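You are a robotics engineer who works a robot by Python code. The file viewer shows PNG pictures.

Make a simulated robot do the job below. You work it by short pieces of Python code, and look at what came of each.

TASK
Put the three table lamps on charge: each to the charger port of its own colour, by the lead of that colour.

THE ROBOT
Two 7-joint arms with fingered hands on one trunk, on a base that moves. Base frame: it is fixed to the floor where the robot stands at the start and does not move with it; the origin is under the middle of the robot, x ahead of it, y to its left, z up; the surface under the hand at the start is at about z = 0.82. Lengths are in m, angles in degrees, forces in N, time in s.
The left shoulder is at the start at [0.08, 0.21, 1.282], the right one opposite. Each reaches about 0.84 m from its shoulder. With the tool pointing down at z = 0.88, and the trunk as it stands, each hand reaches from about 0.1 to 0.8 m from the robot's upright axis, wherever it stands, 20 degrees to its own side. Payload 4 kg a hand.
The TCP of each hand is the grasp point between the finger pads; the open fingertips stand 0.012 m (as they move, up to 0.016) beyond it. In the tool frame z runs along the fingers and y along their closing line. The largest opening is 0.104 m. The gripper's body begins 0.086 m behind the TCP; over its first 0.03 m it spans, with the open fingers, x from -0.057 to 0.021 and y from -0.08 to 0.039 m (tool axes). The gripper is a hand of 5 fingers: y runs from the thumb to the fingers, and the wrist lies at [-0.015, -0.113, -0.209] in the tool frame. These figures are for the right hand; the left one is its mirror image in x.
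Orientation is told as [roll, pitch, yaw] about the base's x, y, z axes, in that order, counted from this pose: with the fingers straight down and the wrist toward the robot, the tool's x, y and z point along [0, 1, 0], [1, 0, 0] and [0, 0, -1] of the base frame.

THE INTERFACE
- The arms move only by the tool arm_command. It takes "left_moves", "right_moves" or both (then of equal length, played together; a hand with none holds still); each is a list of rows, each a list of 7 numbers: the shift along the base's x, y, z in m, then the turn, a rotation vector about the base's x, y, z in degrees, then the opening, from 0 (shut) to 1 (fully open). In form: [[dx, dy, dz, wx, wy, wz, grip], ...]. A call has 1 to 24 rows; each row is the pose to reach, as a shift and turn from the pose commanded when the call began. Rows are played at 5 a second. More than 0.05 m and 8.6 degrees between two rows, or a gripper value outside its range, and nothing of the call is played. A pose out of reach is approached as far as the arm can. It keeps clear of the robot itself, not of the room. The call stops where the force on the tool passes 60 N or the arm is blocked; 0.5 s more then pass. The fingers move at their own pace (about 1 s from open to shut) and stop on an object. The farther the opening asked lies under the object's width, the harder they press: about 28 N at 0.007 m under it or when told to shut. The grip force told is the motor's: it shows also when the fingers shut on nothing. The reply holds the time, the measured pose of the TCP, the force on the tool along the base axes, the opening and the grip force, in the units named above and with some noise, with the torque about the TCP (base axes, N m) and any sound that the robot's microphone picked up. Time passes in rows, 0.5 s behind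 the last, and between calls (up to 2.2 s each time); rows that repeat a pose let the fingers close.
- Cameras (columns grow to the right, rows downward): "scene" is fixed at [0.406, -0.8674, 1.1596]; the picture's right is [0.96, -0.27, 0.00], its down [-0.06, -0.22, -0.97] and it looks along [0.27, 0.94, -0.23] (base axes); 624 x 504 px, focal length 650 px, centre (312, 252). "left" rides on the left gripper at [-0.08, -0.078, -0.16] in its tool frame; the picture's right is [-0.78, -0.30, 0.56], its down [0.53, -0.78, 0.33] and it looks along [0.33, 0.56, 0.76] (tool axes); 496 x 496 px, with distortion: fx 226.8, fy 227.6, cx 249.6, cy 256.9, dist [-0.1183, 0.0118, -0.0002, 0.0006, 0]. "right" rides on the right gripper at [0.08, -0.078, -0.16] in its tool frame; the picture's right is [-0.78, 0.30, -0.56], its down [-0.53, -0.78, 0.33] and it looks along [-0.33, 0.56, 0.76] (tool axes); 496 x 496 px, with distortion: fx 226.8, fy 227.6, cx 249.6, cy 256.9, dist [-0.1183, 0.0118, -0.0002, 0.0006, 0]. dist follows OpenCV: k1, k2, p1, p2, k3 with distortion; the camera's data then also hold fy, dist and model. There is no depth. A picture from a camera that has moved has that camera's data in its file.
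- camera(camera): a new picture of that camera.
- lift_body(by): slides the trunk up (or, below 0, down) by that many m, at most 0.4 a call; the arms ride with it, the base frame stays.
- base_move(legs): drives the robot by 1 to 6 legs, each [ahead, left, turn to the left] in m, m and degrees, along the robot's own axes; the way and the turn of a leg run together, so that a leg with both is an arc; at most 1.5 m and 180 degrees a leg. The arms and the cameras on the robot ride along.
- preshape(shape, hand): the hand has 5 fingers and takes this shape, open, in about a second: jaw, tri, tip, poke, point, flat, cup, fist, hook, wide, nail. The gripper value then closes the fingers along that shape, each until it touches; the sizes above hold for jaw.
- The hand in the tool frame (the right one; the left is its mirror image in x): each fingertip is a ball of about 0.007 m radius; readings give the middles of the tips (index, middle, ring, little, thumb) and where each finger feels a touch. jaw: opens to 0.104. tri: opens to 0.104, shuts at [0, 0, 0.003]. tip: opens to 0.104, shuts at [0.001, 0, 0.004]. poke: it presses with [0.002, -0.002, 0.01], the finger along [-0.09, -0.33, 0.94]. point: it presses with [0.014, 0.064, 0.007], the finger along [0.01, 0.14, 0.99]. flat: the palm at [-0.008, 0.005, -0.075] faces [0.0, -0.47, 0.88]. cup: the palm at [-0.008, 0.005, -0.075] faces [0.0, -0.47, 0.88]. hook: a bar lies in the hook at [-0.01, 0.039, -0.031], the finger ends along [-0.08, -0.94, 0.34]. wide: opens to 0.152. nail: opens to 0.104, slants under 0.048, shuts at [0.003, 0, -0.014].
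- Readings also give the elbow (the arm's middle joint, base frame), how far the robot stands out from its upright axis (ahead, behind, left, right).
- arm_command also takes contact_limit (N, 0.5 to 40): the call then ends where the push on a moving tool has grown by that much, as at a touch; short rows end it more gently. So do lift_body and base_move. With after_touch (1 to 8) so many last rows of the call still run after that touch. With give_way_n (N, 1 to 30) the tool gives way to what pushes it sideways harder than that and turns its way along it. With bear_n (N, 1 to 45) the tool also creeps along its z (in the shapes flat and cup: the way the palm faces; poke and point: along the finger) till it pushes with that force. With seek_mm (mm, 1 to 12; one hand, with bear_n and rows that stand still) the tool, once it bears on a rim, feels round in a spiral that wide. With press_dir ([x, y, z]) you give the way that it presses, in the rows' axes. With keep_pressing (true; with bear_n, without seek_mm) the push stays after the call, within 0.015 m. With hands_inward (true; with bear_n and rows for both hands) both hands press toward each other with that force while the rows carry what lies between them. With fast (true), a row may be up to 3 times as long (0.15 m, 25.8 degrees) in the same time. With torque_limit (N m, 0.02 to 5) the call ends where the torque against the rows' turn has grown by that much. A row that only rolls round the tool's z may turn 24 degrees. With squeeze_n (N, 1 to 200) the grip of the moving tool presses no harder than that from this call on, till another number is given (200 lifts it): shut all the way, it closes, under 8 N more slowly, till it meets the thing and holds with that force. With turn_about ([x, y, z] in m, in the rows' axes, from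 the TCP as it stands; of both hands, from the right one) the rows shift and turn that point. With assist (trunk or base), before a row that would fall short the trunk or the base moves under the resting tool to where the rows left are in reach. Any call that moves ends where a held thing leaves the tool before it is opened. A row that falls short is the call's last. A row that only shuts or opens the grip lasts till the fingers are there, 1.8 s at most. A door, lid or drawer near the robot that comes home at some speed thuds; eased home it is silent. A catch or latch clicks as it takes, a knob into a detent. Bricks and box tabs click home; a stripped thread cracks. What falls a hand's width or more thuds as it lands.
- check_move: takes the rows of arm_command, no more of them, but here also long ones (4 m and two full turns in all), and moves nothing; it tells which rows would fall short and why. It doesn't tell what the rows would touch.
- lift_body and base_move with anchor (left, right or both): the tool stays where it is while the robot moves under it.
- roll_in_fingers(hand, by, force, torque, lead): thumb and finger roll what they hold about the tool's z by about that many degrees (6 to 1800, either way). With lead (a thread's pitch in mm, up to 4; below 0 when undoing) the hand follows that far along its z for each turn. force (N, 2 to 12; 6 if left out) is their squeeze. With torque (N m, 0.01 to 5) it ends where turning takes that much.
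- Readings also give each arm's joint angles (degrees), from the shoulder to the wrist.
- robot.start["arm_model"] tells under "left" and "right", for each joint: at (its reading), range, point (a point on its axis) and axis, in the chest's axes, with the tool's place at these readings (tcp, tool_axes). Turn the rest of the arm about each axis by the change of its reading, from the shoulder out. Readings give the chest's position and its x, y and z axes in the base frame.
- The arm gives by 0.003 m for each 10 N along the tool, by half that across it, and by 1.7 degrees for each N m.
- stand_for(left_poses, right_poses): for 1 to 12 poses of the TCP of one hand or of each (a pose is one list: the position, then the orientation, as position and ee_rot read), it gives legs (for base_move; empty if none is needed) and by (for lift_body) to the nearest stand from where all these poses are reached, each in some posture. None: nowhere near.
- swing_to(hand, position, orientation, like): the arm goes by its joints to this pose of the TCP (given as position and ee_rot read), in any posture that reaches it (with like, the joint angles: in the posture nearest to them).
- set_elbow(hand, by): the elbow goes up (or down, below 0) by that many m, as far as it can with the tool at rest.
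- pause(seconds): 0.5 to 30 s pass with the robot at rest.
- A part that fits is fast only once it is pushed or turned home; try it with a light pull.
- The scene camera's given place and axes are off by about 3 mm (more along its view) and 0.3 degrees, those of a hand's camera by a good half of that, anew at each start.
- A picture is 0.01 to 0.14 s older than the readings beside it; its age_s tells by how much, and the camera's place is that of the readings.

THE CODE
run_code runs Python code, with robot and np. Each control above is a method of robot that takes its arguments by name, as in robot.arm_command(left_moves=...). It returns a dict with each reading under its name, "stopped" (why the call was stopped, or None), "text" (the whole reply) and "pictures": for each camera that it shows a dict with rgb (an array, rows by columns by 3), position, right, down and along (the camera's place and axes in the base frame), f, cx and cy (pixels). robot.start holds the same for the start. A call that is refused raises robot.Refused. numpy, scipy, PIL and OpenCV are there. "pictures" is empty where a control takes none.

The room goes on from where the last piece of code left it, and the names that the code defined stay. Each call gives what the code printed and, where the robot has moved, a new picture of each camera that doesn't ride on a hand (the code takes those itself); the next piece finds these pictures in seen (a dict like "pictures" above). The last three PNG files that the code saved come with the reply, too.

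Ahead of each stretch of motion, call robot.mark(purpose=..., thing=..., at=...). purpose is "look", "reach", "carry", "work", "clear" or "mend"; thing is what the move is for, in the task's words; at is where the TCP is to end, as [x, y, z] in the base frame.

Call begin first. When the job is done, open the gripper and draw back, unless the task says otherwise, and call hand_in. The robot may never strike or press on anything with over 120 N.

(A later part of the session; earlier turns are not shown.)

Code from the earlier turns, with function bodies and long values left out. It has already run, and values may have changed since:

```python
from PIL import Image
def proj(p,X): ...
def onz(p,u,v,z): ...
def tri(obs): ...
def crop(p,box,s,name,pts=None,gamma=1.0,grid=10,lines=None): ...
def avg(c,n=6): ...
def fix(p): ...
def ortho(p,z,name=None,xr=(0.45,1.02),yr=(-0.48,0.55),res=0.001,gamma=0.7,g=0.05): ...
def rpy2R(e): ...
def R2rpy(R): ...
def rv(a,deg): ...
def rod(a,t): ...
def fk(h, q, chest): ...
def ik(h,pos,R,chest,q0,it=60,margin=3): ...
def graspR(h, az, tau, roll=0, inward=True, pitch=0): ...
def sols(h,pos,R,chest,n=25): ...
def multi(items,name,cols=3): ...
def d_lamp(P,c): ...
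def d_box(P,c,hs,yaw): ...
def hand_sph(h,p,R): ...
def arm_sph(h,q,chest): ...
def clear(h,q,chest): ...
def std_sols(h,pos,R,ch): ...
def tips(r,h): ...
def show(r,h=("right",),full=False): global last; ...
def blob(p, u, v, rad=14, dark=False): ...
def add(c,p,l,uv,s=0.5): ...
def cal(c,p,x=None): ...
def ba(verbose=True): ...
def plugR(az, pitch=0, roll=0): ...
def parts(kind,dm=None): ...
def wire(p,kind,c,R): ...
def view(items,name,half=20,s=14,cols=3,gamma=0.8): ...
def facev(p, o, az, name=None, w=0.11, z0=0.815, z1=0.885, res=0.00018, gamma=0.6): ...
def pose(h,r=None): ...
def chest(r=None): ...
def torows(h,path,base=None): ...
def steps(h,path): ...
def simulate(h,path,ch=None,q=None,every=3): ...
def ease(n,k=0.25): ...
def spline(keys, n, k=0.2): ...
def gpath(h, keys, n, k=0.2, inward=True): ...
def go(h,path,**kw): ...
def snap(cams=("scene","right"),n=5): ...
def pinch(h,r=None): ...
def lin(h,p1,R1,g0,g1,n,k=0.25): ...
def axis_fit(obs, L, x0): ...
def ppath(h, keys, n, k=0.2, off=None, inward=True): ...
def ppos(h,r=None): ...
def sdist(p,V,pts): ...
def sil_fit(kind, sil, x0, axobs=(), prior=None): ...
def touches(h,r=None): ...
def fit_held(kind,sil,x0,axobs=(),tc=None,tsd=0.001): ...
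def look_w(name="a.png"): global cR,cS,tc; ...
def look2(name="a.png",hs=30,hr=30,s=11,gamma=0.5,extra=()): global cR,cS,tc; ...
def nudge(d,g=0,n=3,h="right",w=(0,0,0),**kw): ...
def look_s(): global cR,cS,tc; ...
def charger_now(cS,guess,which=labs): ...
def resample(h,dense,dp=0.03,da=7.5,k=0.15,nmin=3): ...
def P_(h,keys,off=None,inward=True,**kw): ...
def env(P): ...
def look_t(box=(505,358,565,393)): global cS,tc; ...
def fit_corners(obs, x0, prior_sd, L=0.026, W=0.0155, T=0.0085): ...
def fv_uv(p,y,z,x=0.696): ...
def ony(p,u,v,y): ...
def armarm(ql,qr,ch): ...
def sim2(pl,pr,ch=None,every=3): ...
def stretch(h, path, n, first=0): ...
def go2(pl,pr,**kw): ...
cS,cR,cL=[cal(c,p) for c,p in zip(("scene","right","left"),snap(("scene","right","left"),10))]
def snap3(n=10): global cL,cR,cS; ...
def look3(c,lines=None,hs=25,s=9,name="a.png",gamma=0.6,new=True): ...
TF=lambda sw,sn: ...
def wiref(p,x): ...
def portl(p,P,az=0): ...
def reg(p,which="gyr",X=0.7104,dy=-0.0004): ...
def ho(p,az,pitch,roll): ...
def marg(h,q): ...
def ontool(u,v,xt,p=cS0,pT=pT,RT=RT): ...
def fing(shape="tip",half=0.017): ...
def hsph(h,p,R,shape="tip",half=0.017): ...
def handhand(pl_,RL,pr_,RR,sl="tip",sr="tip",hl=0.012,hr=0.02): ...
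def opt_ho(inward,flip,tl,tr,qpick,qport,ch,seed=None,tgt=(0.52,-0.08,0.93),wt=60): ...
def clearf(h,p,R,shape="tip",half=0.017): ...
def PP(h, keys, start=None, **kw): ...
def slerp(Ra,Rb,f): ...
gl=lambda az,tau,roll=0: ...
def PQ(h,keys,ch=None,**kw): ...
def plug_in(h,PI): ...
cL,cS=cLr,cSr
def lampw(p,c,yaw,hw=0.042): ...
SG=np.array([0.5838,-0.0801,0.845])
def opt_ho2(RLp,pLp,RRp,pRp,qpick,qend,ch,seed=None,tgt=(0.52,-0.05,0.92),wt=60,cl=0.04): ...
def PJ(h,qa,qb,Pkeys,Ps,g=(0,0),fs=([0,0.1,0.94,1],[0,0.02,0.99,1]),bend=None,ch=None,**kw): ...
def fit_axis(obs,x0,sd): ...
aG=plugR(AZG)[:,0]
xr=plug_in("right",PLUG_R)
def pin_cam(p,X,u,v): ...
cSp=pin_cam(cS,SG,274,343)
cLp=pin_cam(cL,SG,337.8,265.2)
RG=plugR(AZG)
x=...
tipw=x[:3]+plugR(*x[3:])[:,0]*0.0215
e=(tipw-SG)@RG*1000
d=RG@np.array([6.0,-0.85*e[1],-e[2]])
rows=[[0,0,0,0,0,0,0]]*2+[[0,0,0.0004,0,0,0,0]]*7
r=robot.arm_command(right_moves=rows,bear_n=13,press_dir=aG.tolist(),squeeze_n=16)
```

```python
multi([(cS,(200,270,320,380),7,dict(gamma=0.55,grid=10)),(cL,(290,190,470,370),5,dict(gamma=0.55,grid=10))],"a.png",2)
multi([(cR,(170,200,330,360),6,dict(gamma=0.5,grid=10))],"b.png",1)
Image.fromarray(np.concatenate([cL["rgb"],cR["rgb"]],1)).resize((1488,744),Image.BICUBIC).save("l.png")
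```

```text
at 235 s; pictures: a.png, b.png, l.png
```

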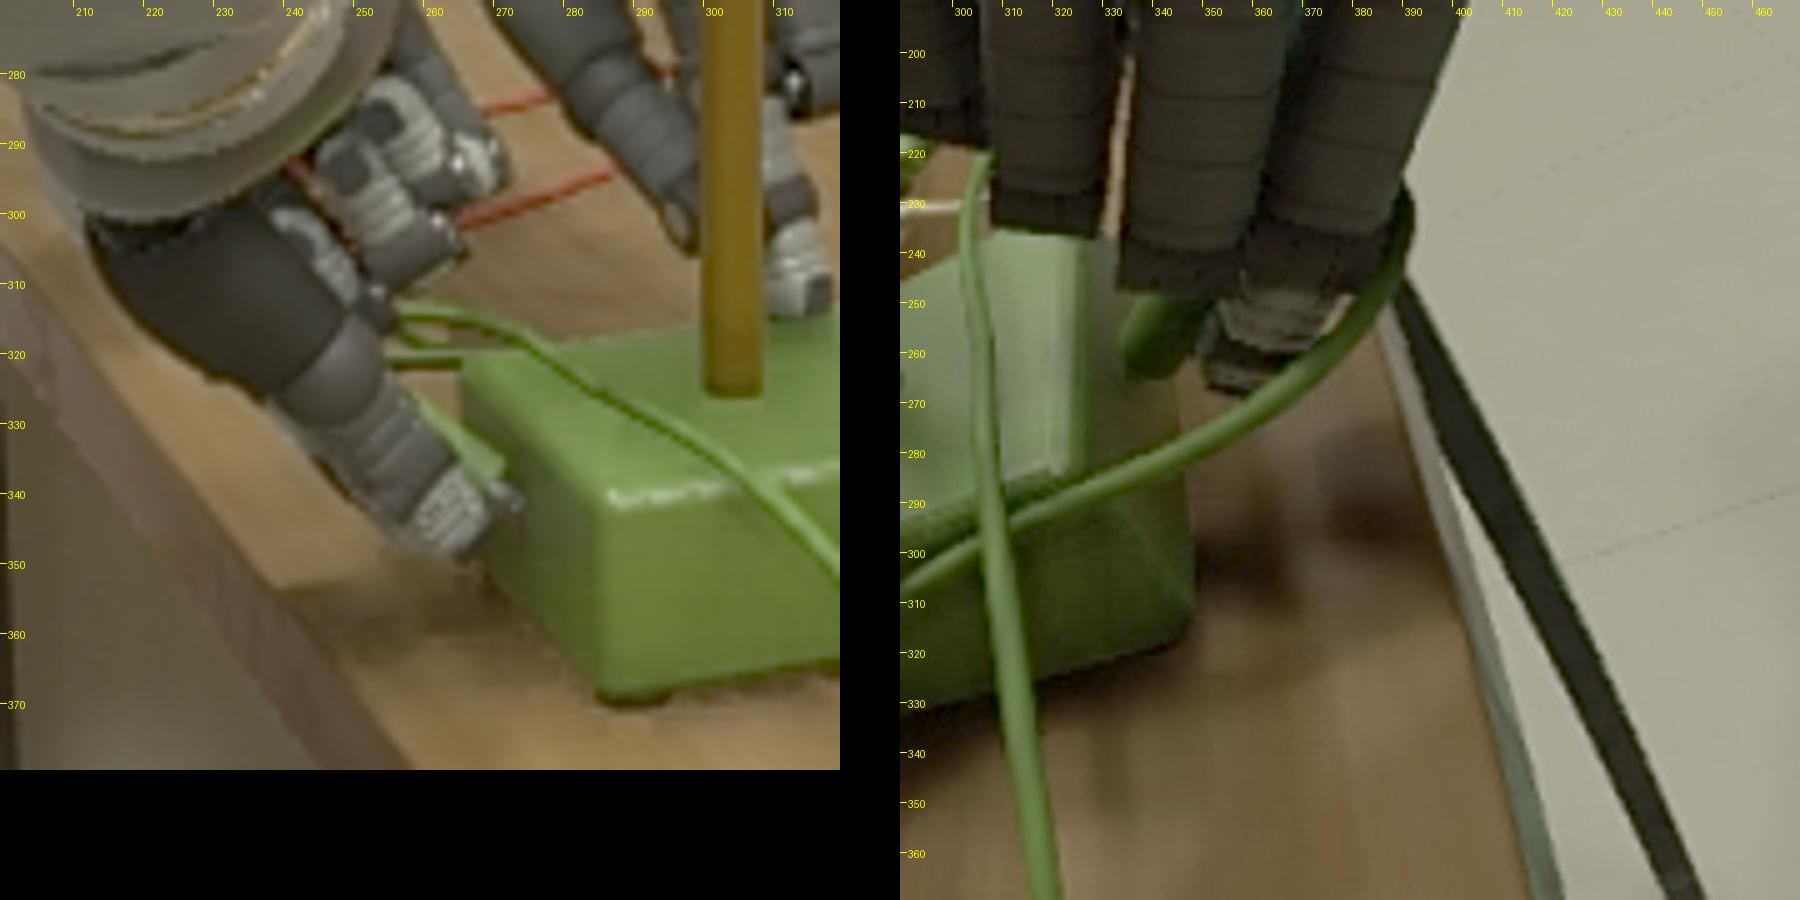

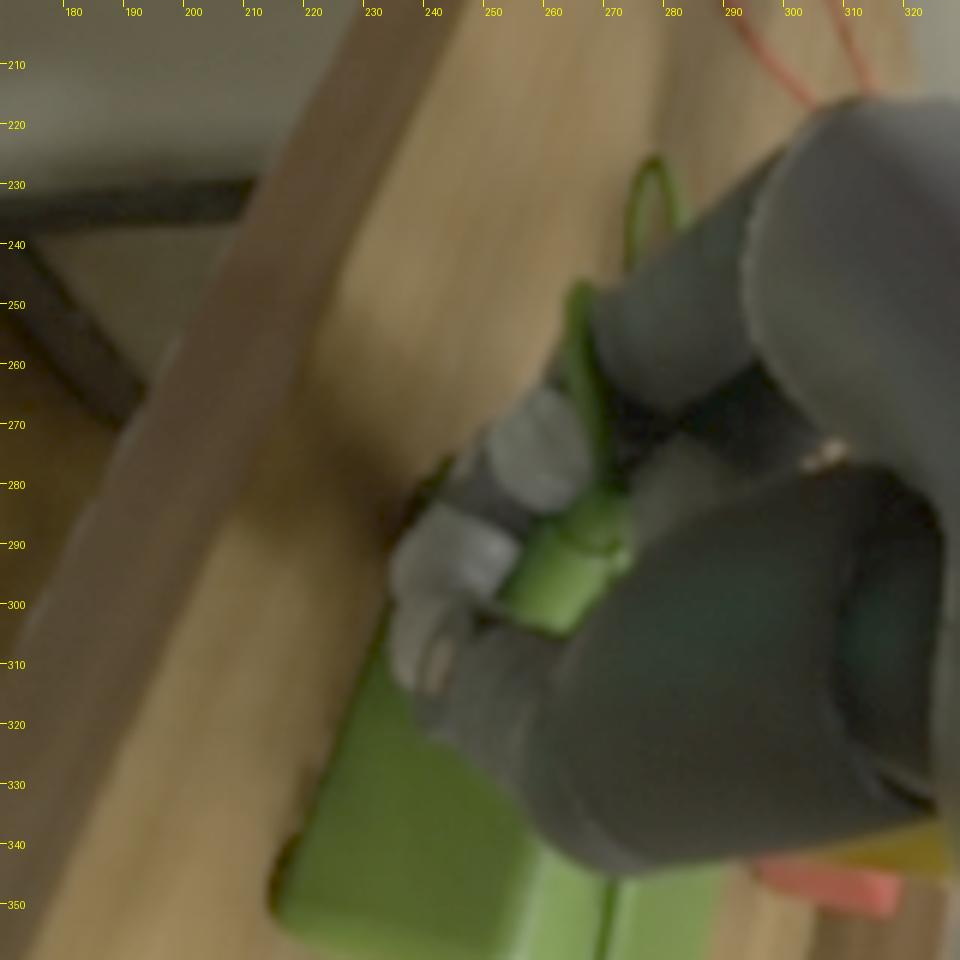

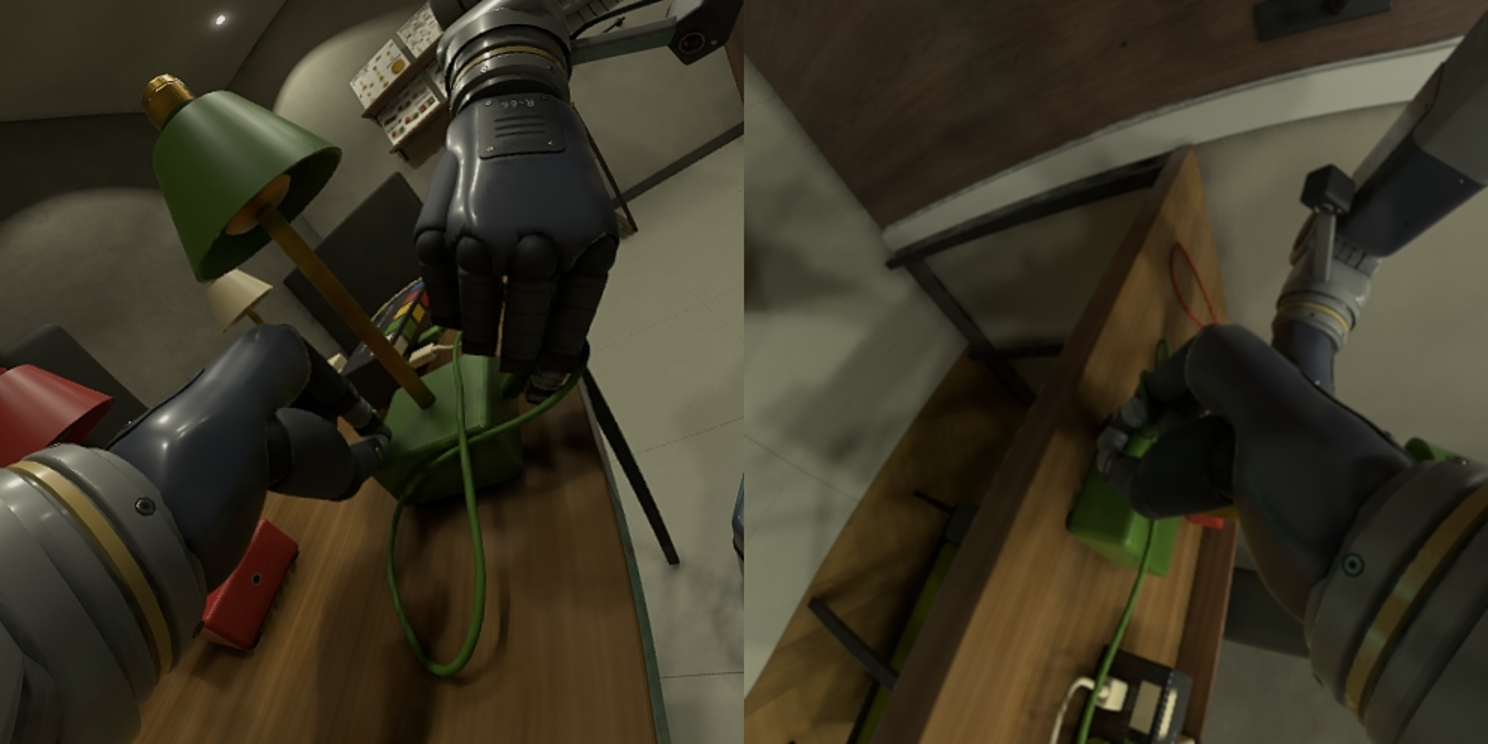

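```python
robot.mark(purpose="mend",thing="green lead's round plug, slipped in the pinch",at=[0.555,-0.083,0.85])
r=nudge(-aG*15+np.array([0,0,2]),g=0,n=4)
snap3(10); look3(SG-aG*0.02+[0,0,0.008],hs=32,s=9,new=False,gamma=0.55)
```

```text
t 237.0 stopped: None
  right pos [0.5581, -0.0843, 0.8494] rot [-32.8, 0.0, 96.1] F [-0.5, 0.5, 0.1] T [0.02, -0.01, -0.02] w 0.003 gf 6.5
   q [-14.0, 5.7, -38.7, 80.0, -8.5, -37.7, -30.7] elbow [0.3691, -0.4935, 1.0423] tips [0.0019, 0.0049, 0.0029] [-0.0036, -0.0052, 0.0012]
  > left_touch: [-, -, -, -, [-0.0018, 0.0016, 0.0058]]
  > right_touch: [[-0.0029, 0.014, -0.019], -, -, -, -]
  > right joints allow a turn about the tool's z of: [10.0, -130.0]
at 237 s; pictures: scene, a.png
```

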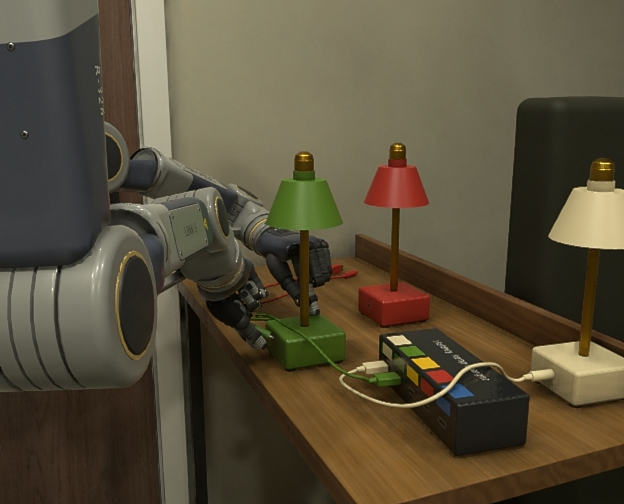

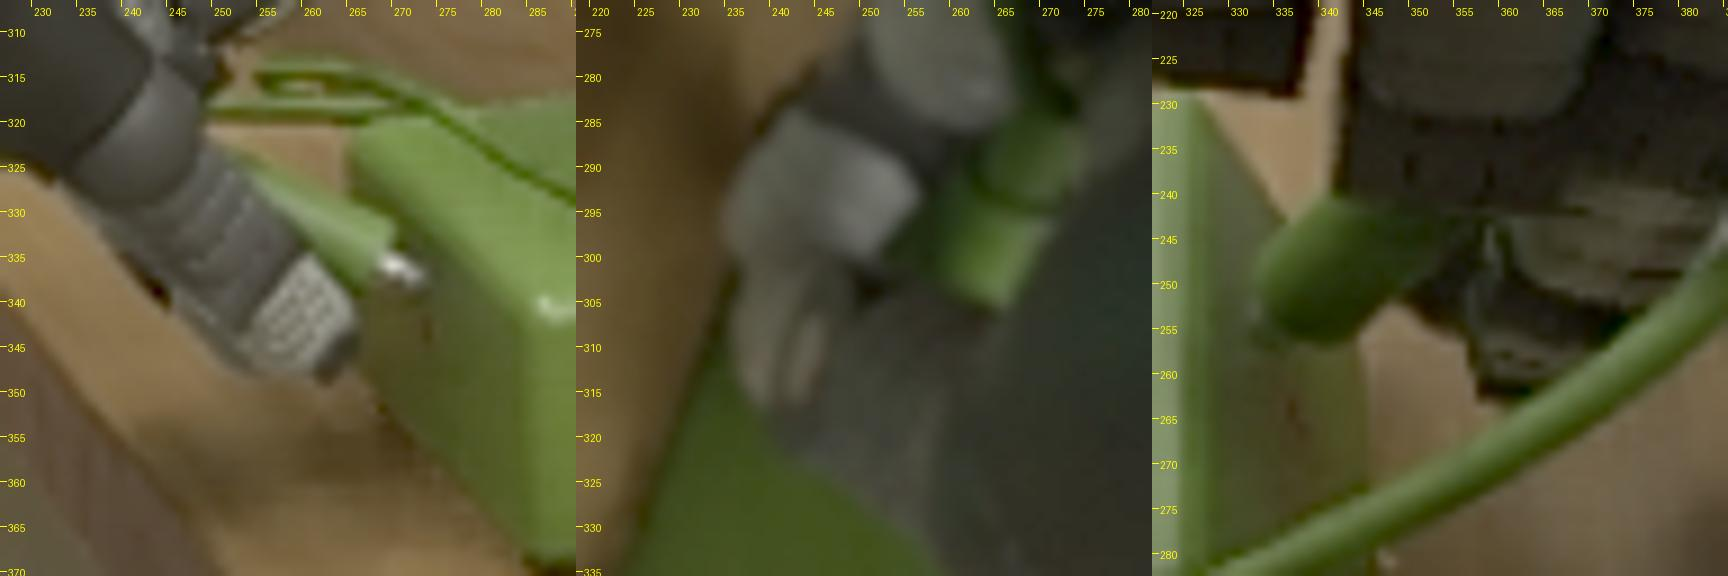

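```python
p0,R0_=pose("right"); pL,RL=pose("left")
pRm=p0-aG*0.035+[0,-0.008,0.04]
pr=PP("right",[(0,p0,R0_,0),(1,p0-aG*0.012+[0,-0.002,0.012],R0_,0),(2.5,pRm,R0_,0)],dp=0.005,k=0.2)
RLc=graspR("left",20,5,-45); pLc=np.array([0.565,0.02,0.93])
pl=PP("left",[(0,pL,RL,0),(1,pL+[-0.002,0.012,0.025],RL,0),(2,np.array([0.615,0.01,0.925]),slerp(RL,RLc,0.4),0.1),(3.2,pLc,RLc,0.25)],dp=0.012,k=0.2)
n=max(len(pl),len(pr)); pl=stretch("left",pl,n); pr=stretch("right",pr,n)
sim2(pl,pr,every=5); print(min(clearf("left",p,R,half=0.01) for p,R,g in pl[2:]))
r=go2(pl,pr)
snap3(8)
multi([(cS,(180,250,320,370),6,dict(gamma=0.55,grid=10)),(cR,(170,200,330,360),5,dict(gamma=0.5,grid=10))],"a.png",2)
Image.fromarray(cL["rgb"]).resize((992,992),Image.BICUBIC).save("l.png")
```

```text
right rows 14 max step [0.0047 0.    ]
left rows 14 max step [0.0118 1.5747]
0 True True [  13.   35.   12.   31.   59.  -96. -118.] [-14.   6. -39.  79.  -8. -38. -30.] [(0.024, 'lamp_g', 'hand'), (0.043, 'lamp_g', 'hand'), (0.051, 'hand', 'hand')]
5 True True [  17.   35.   13.   38.   59. -103. -114.] [-15.   4. -39.  84. -10. -41. -30.] [(0.02, 'lamp_g', 'hand'), (0.043, 'lamp_g', 'hand'), (0.078, 'hand', 'hand')]
10 True True [  25.   32.   12.   41.   64. -112. -117.] [-15.   2. -40.  89. -12. -44. -29.] [(0.058, 'lamp_g', 'hand'), (0.048, 'lamp_g', 'hand'), (0.086, 'hand', 'hand')]
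13 True True [  34.   29.   -2.   43.   74. -112. -117.] [-15.   1. -40.  91. -12. -46. -29.] [(0.072, 'lamp_g', 'hand'), (0.048, 'lamp_g', 'hand'), (0.085, 'hand', 'hand')]
worst [(0.017, 'lamp_g', 'hand', 4), (0.042, 'lamp_g', 'hand', 3), (0.051, 'hand', 'hand', 0)]
(0.014, 'base_g', 'thumb0')
t 238.0 stopped: stopped in row 3 (right hand): the held thing left the tool; the commanded pose is now the measured one
  left pos [0.6432, -0.0383, 0.8771] rot [0.4, -33.8, -68.1] F [-2.4, 2.8, 5.5] T [0.04, 0.01, 0.0] w 0.0001 gf 6.1
   q [12.6, 34.0, 12.1, 34.4, 58.8, -96.5, -116.6] elbow [0.3504, -0.015, 1.0808] tips [-0.0006, 0.005, 0.004] [0.0019, -0.0044, 0.0018]
  right pos [0.5552, -0.0845, 0.8517] rot [-32.8, 0.1, 96.1] F [0.0, 0.4, 0.5] T [-0.01, 0.0, -0.01] w 0.0 gf 10.5
   q [-14.2, 5.5, -38.8, 80.7, -9.0, -38.3, -30.3] elbow [0.3698, -0.4938, 1.0424] tips [0.0039, 0.0026, 0.0031] [-0.003, -0.0046, 0.0015]
  > left joints allow a turn about the tool's z of: [40.0, -280.0]
  > right joints allow a turn about the tool's z of: [140.0, -130.0]
  > stopped in row 3 (right hand): the held thing left the tool; the commanded pose is now the measured one
at 238 s; pictures: scene, a.png, l.png
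```

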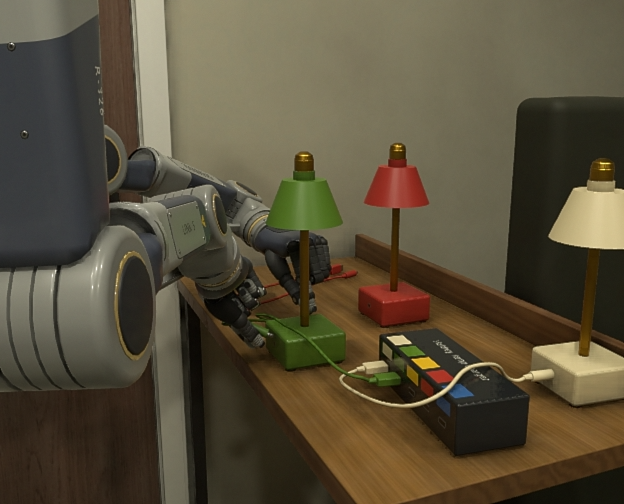

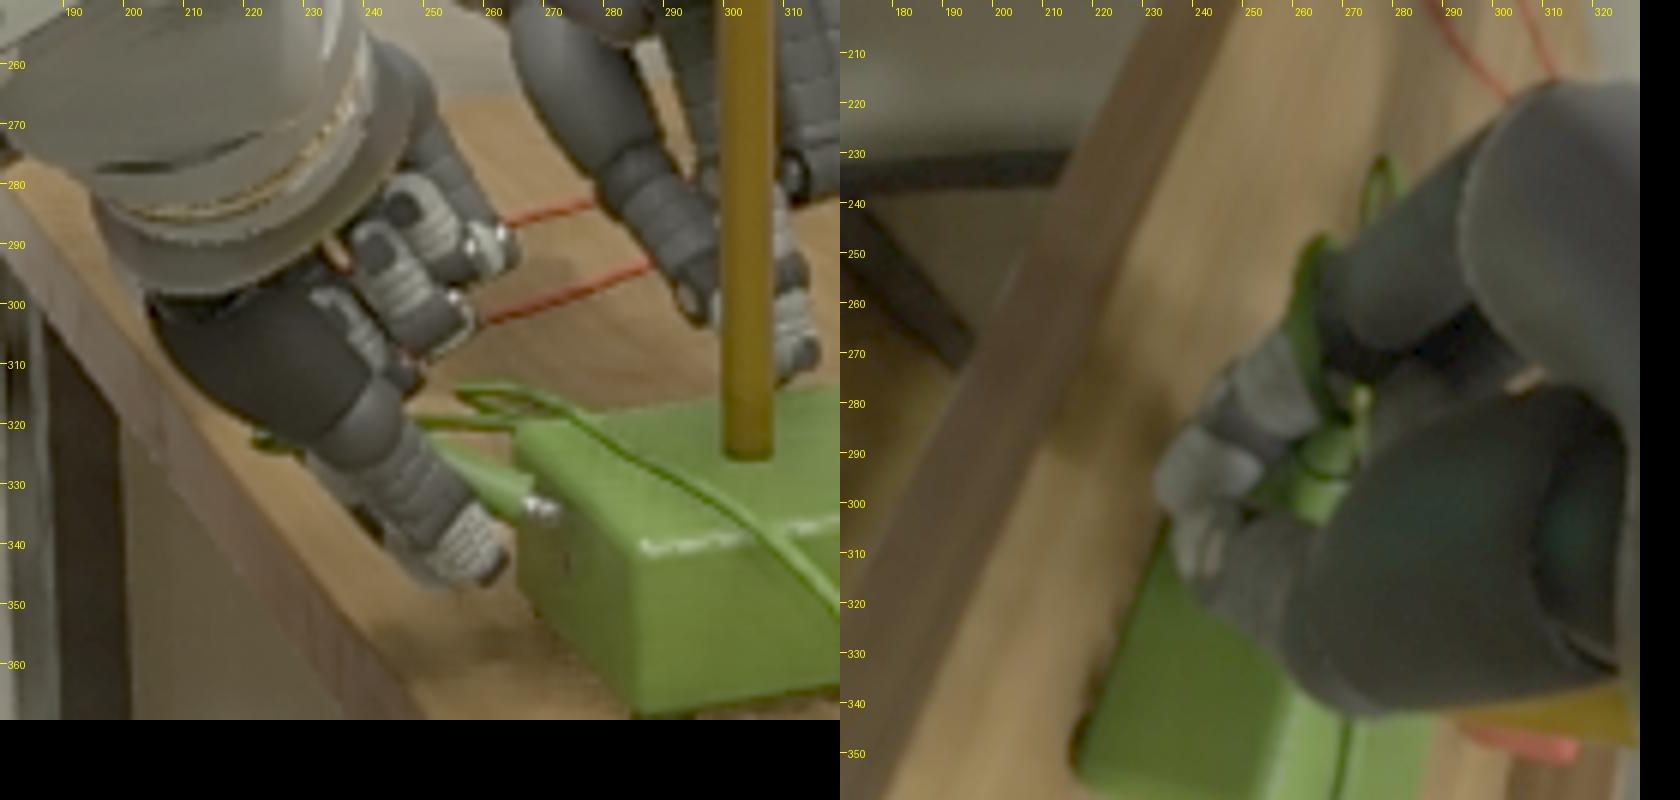

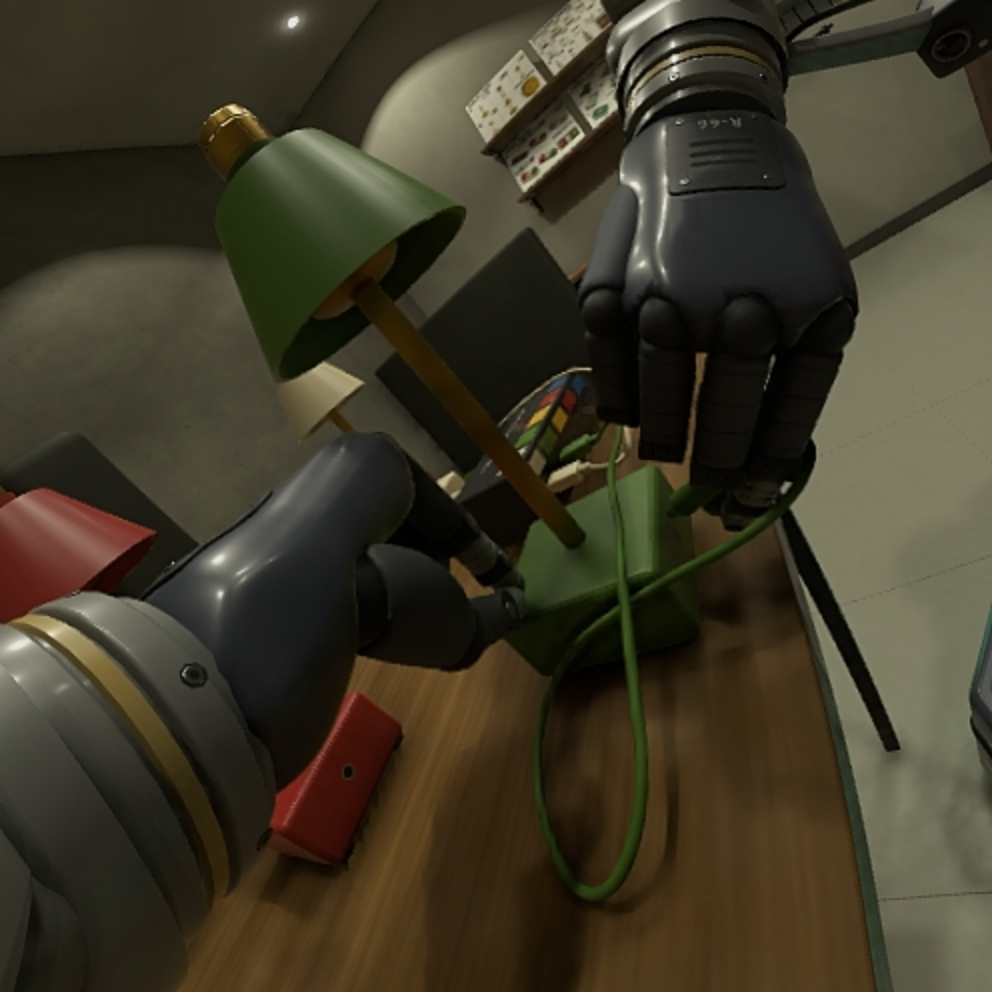

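```python
p0,R0_=pose("right"); pL,RL=pose("left")
pr=PP("right",[(0,p0,R0_,0),(1,p0-aG*0.012+[0,-0.002,0.012],R0_,0),(2.5,pRm,R0_,0)],dp=0.005,k=0.2)
RLc=graspR("left",20,5,-38); pLc=np.array([0.575,0.02,0.92])
pl=PP("left",[(0,pL,RL,0),(1,pL+[-0.002,0.014,0.025],RL,0),(2,np.array([0.615,0.012,0.922]),slerp(RL,RLc,0.4),0.1),(3.2,pLc,RLc,0.25)],dp=0.012,k=0.2)
n=max(len(pl),len(pr)); pl=stretch("left",pl,n); pr=stretch("right",pr,n)
r=go2(pl,pr)
snap3(8)
multi([(cS,(180,250,320,370),6,dict(gamma=0.55,grid=10)),(cR,(170,200,330,360),5,dict(gamma=0.5,grid=10))],"a.png",2)
Image.fromarray(cL["rgb"]).resize((992,992),Image.BICUBIC).save("l.png")
```

```text
right rows 13 max step [0.0047 0.    ]
left rows 13 max step [0.0115 0.9264]
t 241.7 stopped: None
  left pos [0.5744, 0.0187, 0.917] rot [4.8, -37.9, -70.1] F [0.2, -0.6, 0.7] T [0.0, 0.01, 0.0] w 0.0248 gf 0.1
   q [22.9, 28.0, 14.4, 48.5, 60.1, -112.2, -116.7] elbow [0.3172, -0.0129, 1.0678] tips [0.0001, 0.0192, 0.0043] [-0.0001, -0.0214, 0.0032]
  right pos [0.5245, -0.0981, 0.8916] rot [-32.8, 0.0, 96.1] F [0.5, 0.3, -0.3] T [0.0, 0.01, -0.01] w 0.0 gf 7.7
   q [-15.4, 0.6, -39.6, 91.8, -12.8, -45.9, -29.2] elbow [0.3473, -0.5065, 1.0434] tips [0.0013, 0.0036, 0.0034] [-0.0035, -0.0043, 0.0026]
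  > right_touch: [[-0.0032, 0.0151, -0.0226], -, -, -, -]
  > left joints allow a turn about the tool's z of: [70.0, -200.0]
  > right joints allow a turn about the tool's z of: [110.0, -150.0]
at 242 s; pictures: scene, a.png, l.png
```

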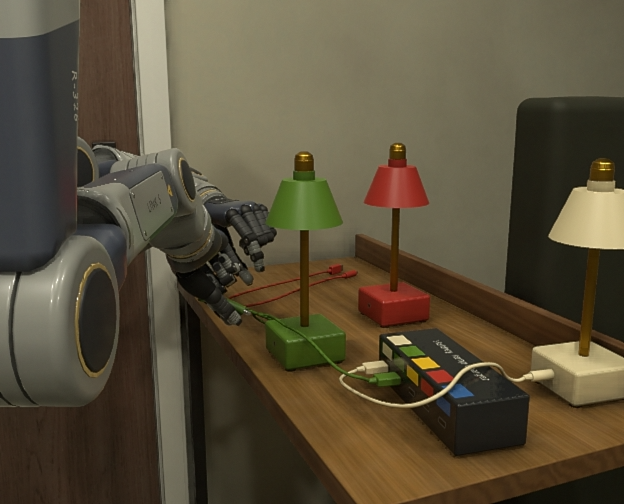

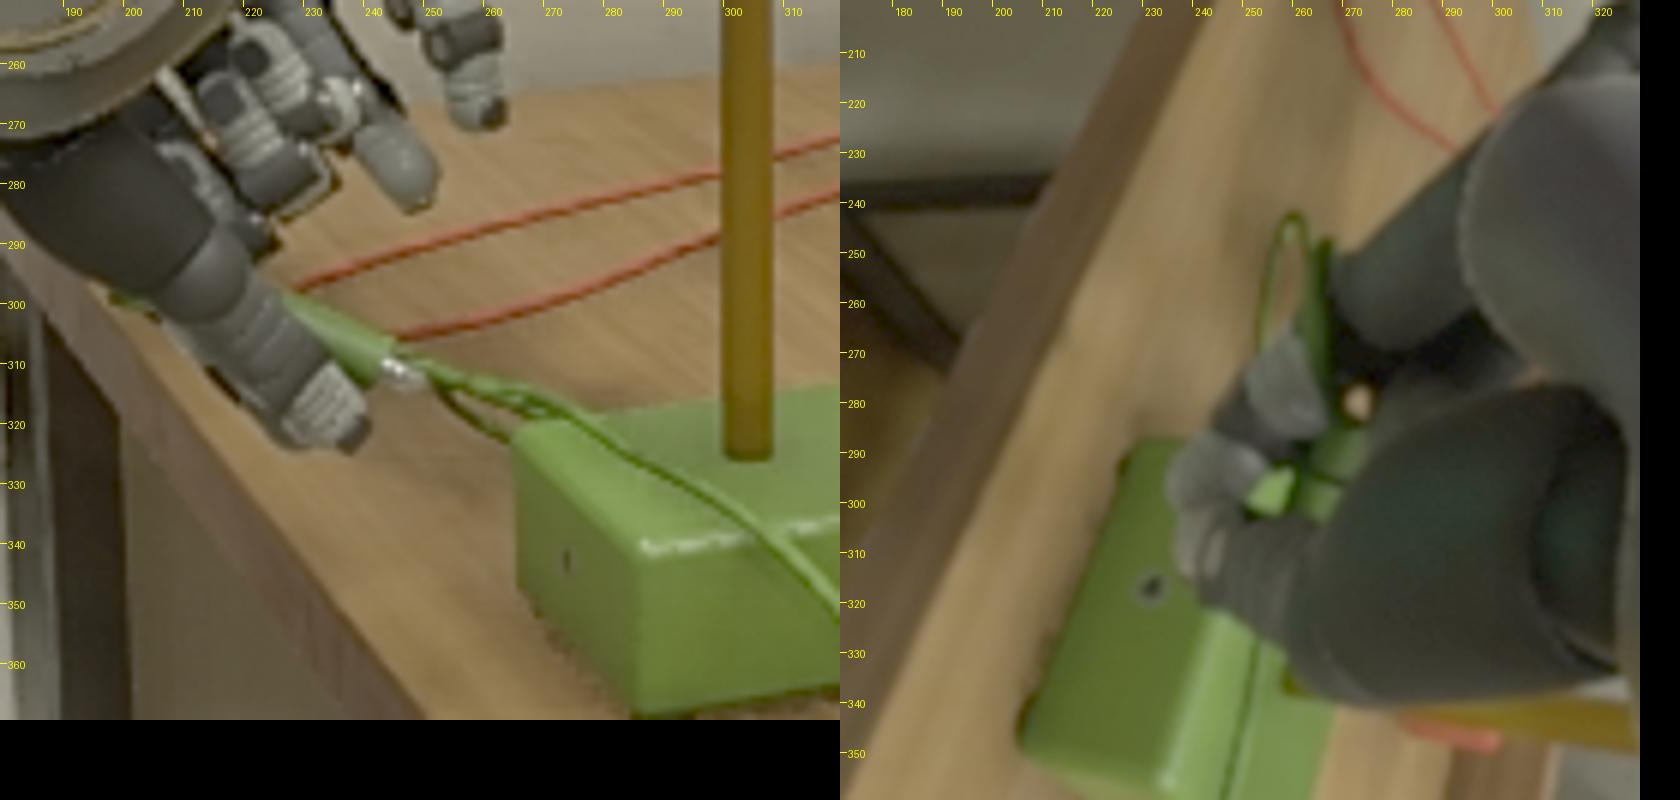

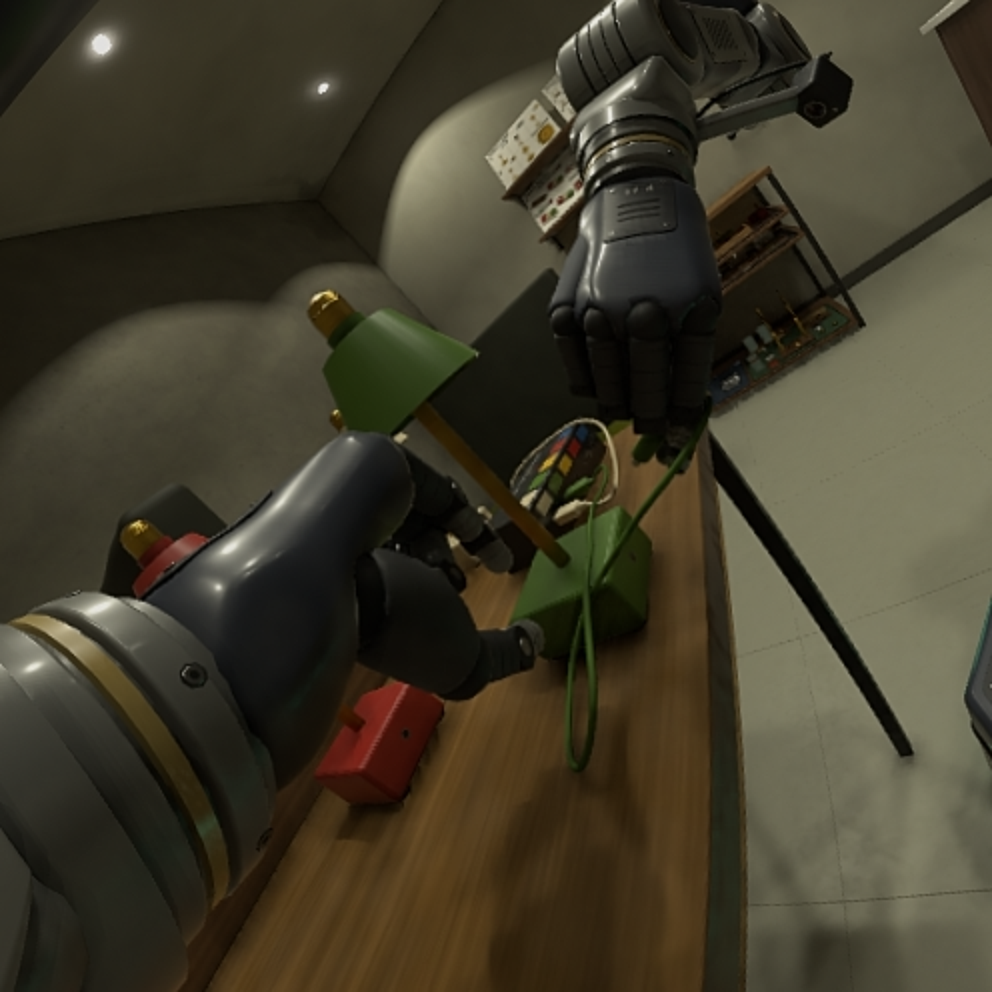

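```python
import inspect
snap3()
from PIL import Image
Image.fromarray(cS["rgb"]).resize((1248,1008),Image.LANCZOS).save("s.png")
Image.fromarray(cL["rgb"]).resize((992,992),Image.LANCZOS).save("l.png")
Image.fromarray(cR["rgb"]).resize((992,992),Image.LANCZOS).save("r.png")
```

```text
at 242 s; pictures: s.png, l.png, r.png
```

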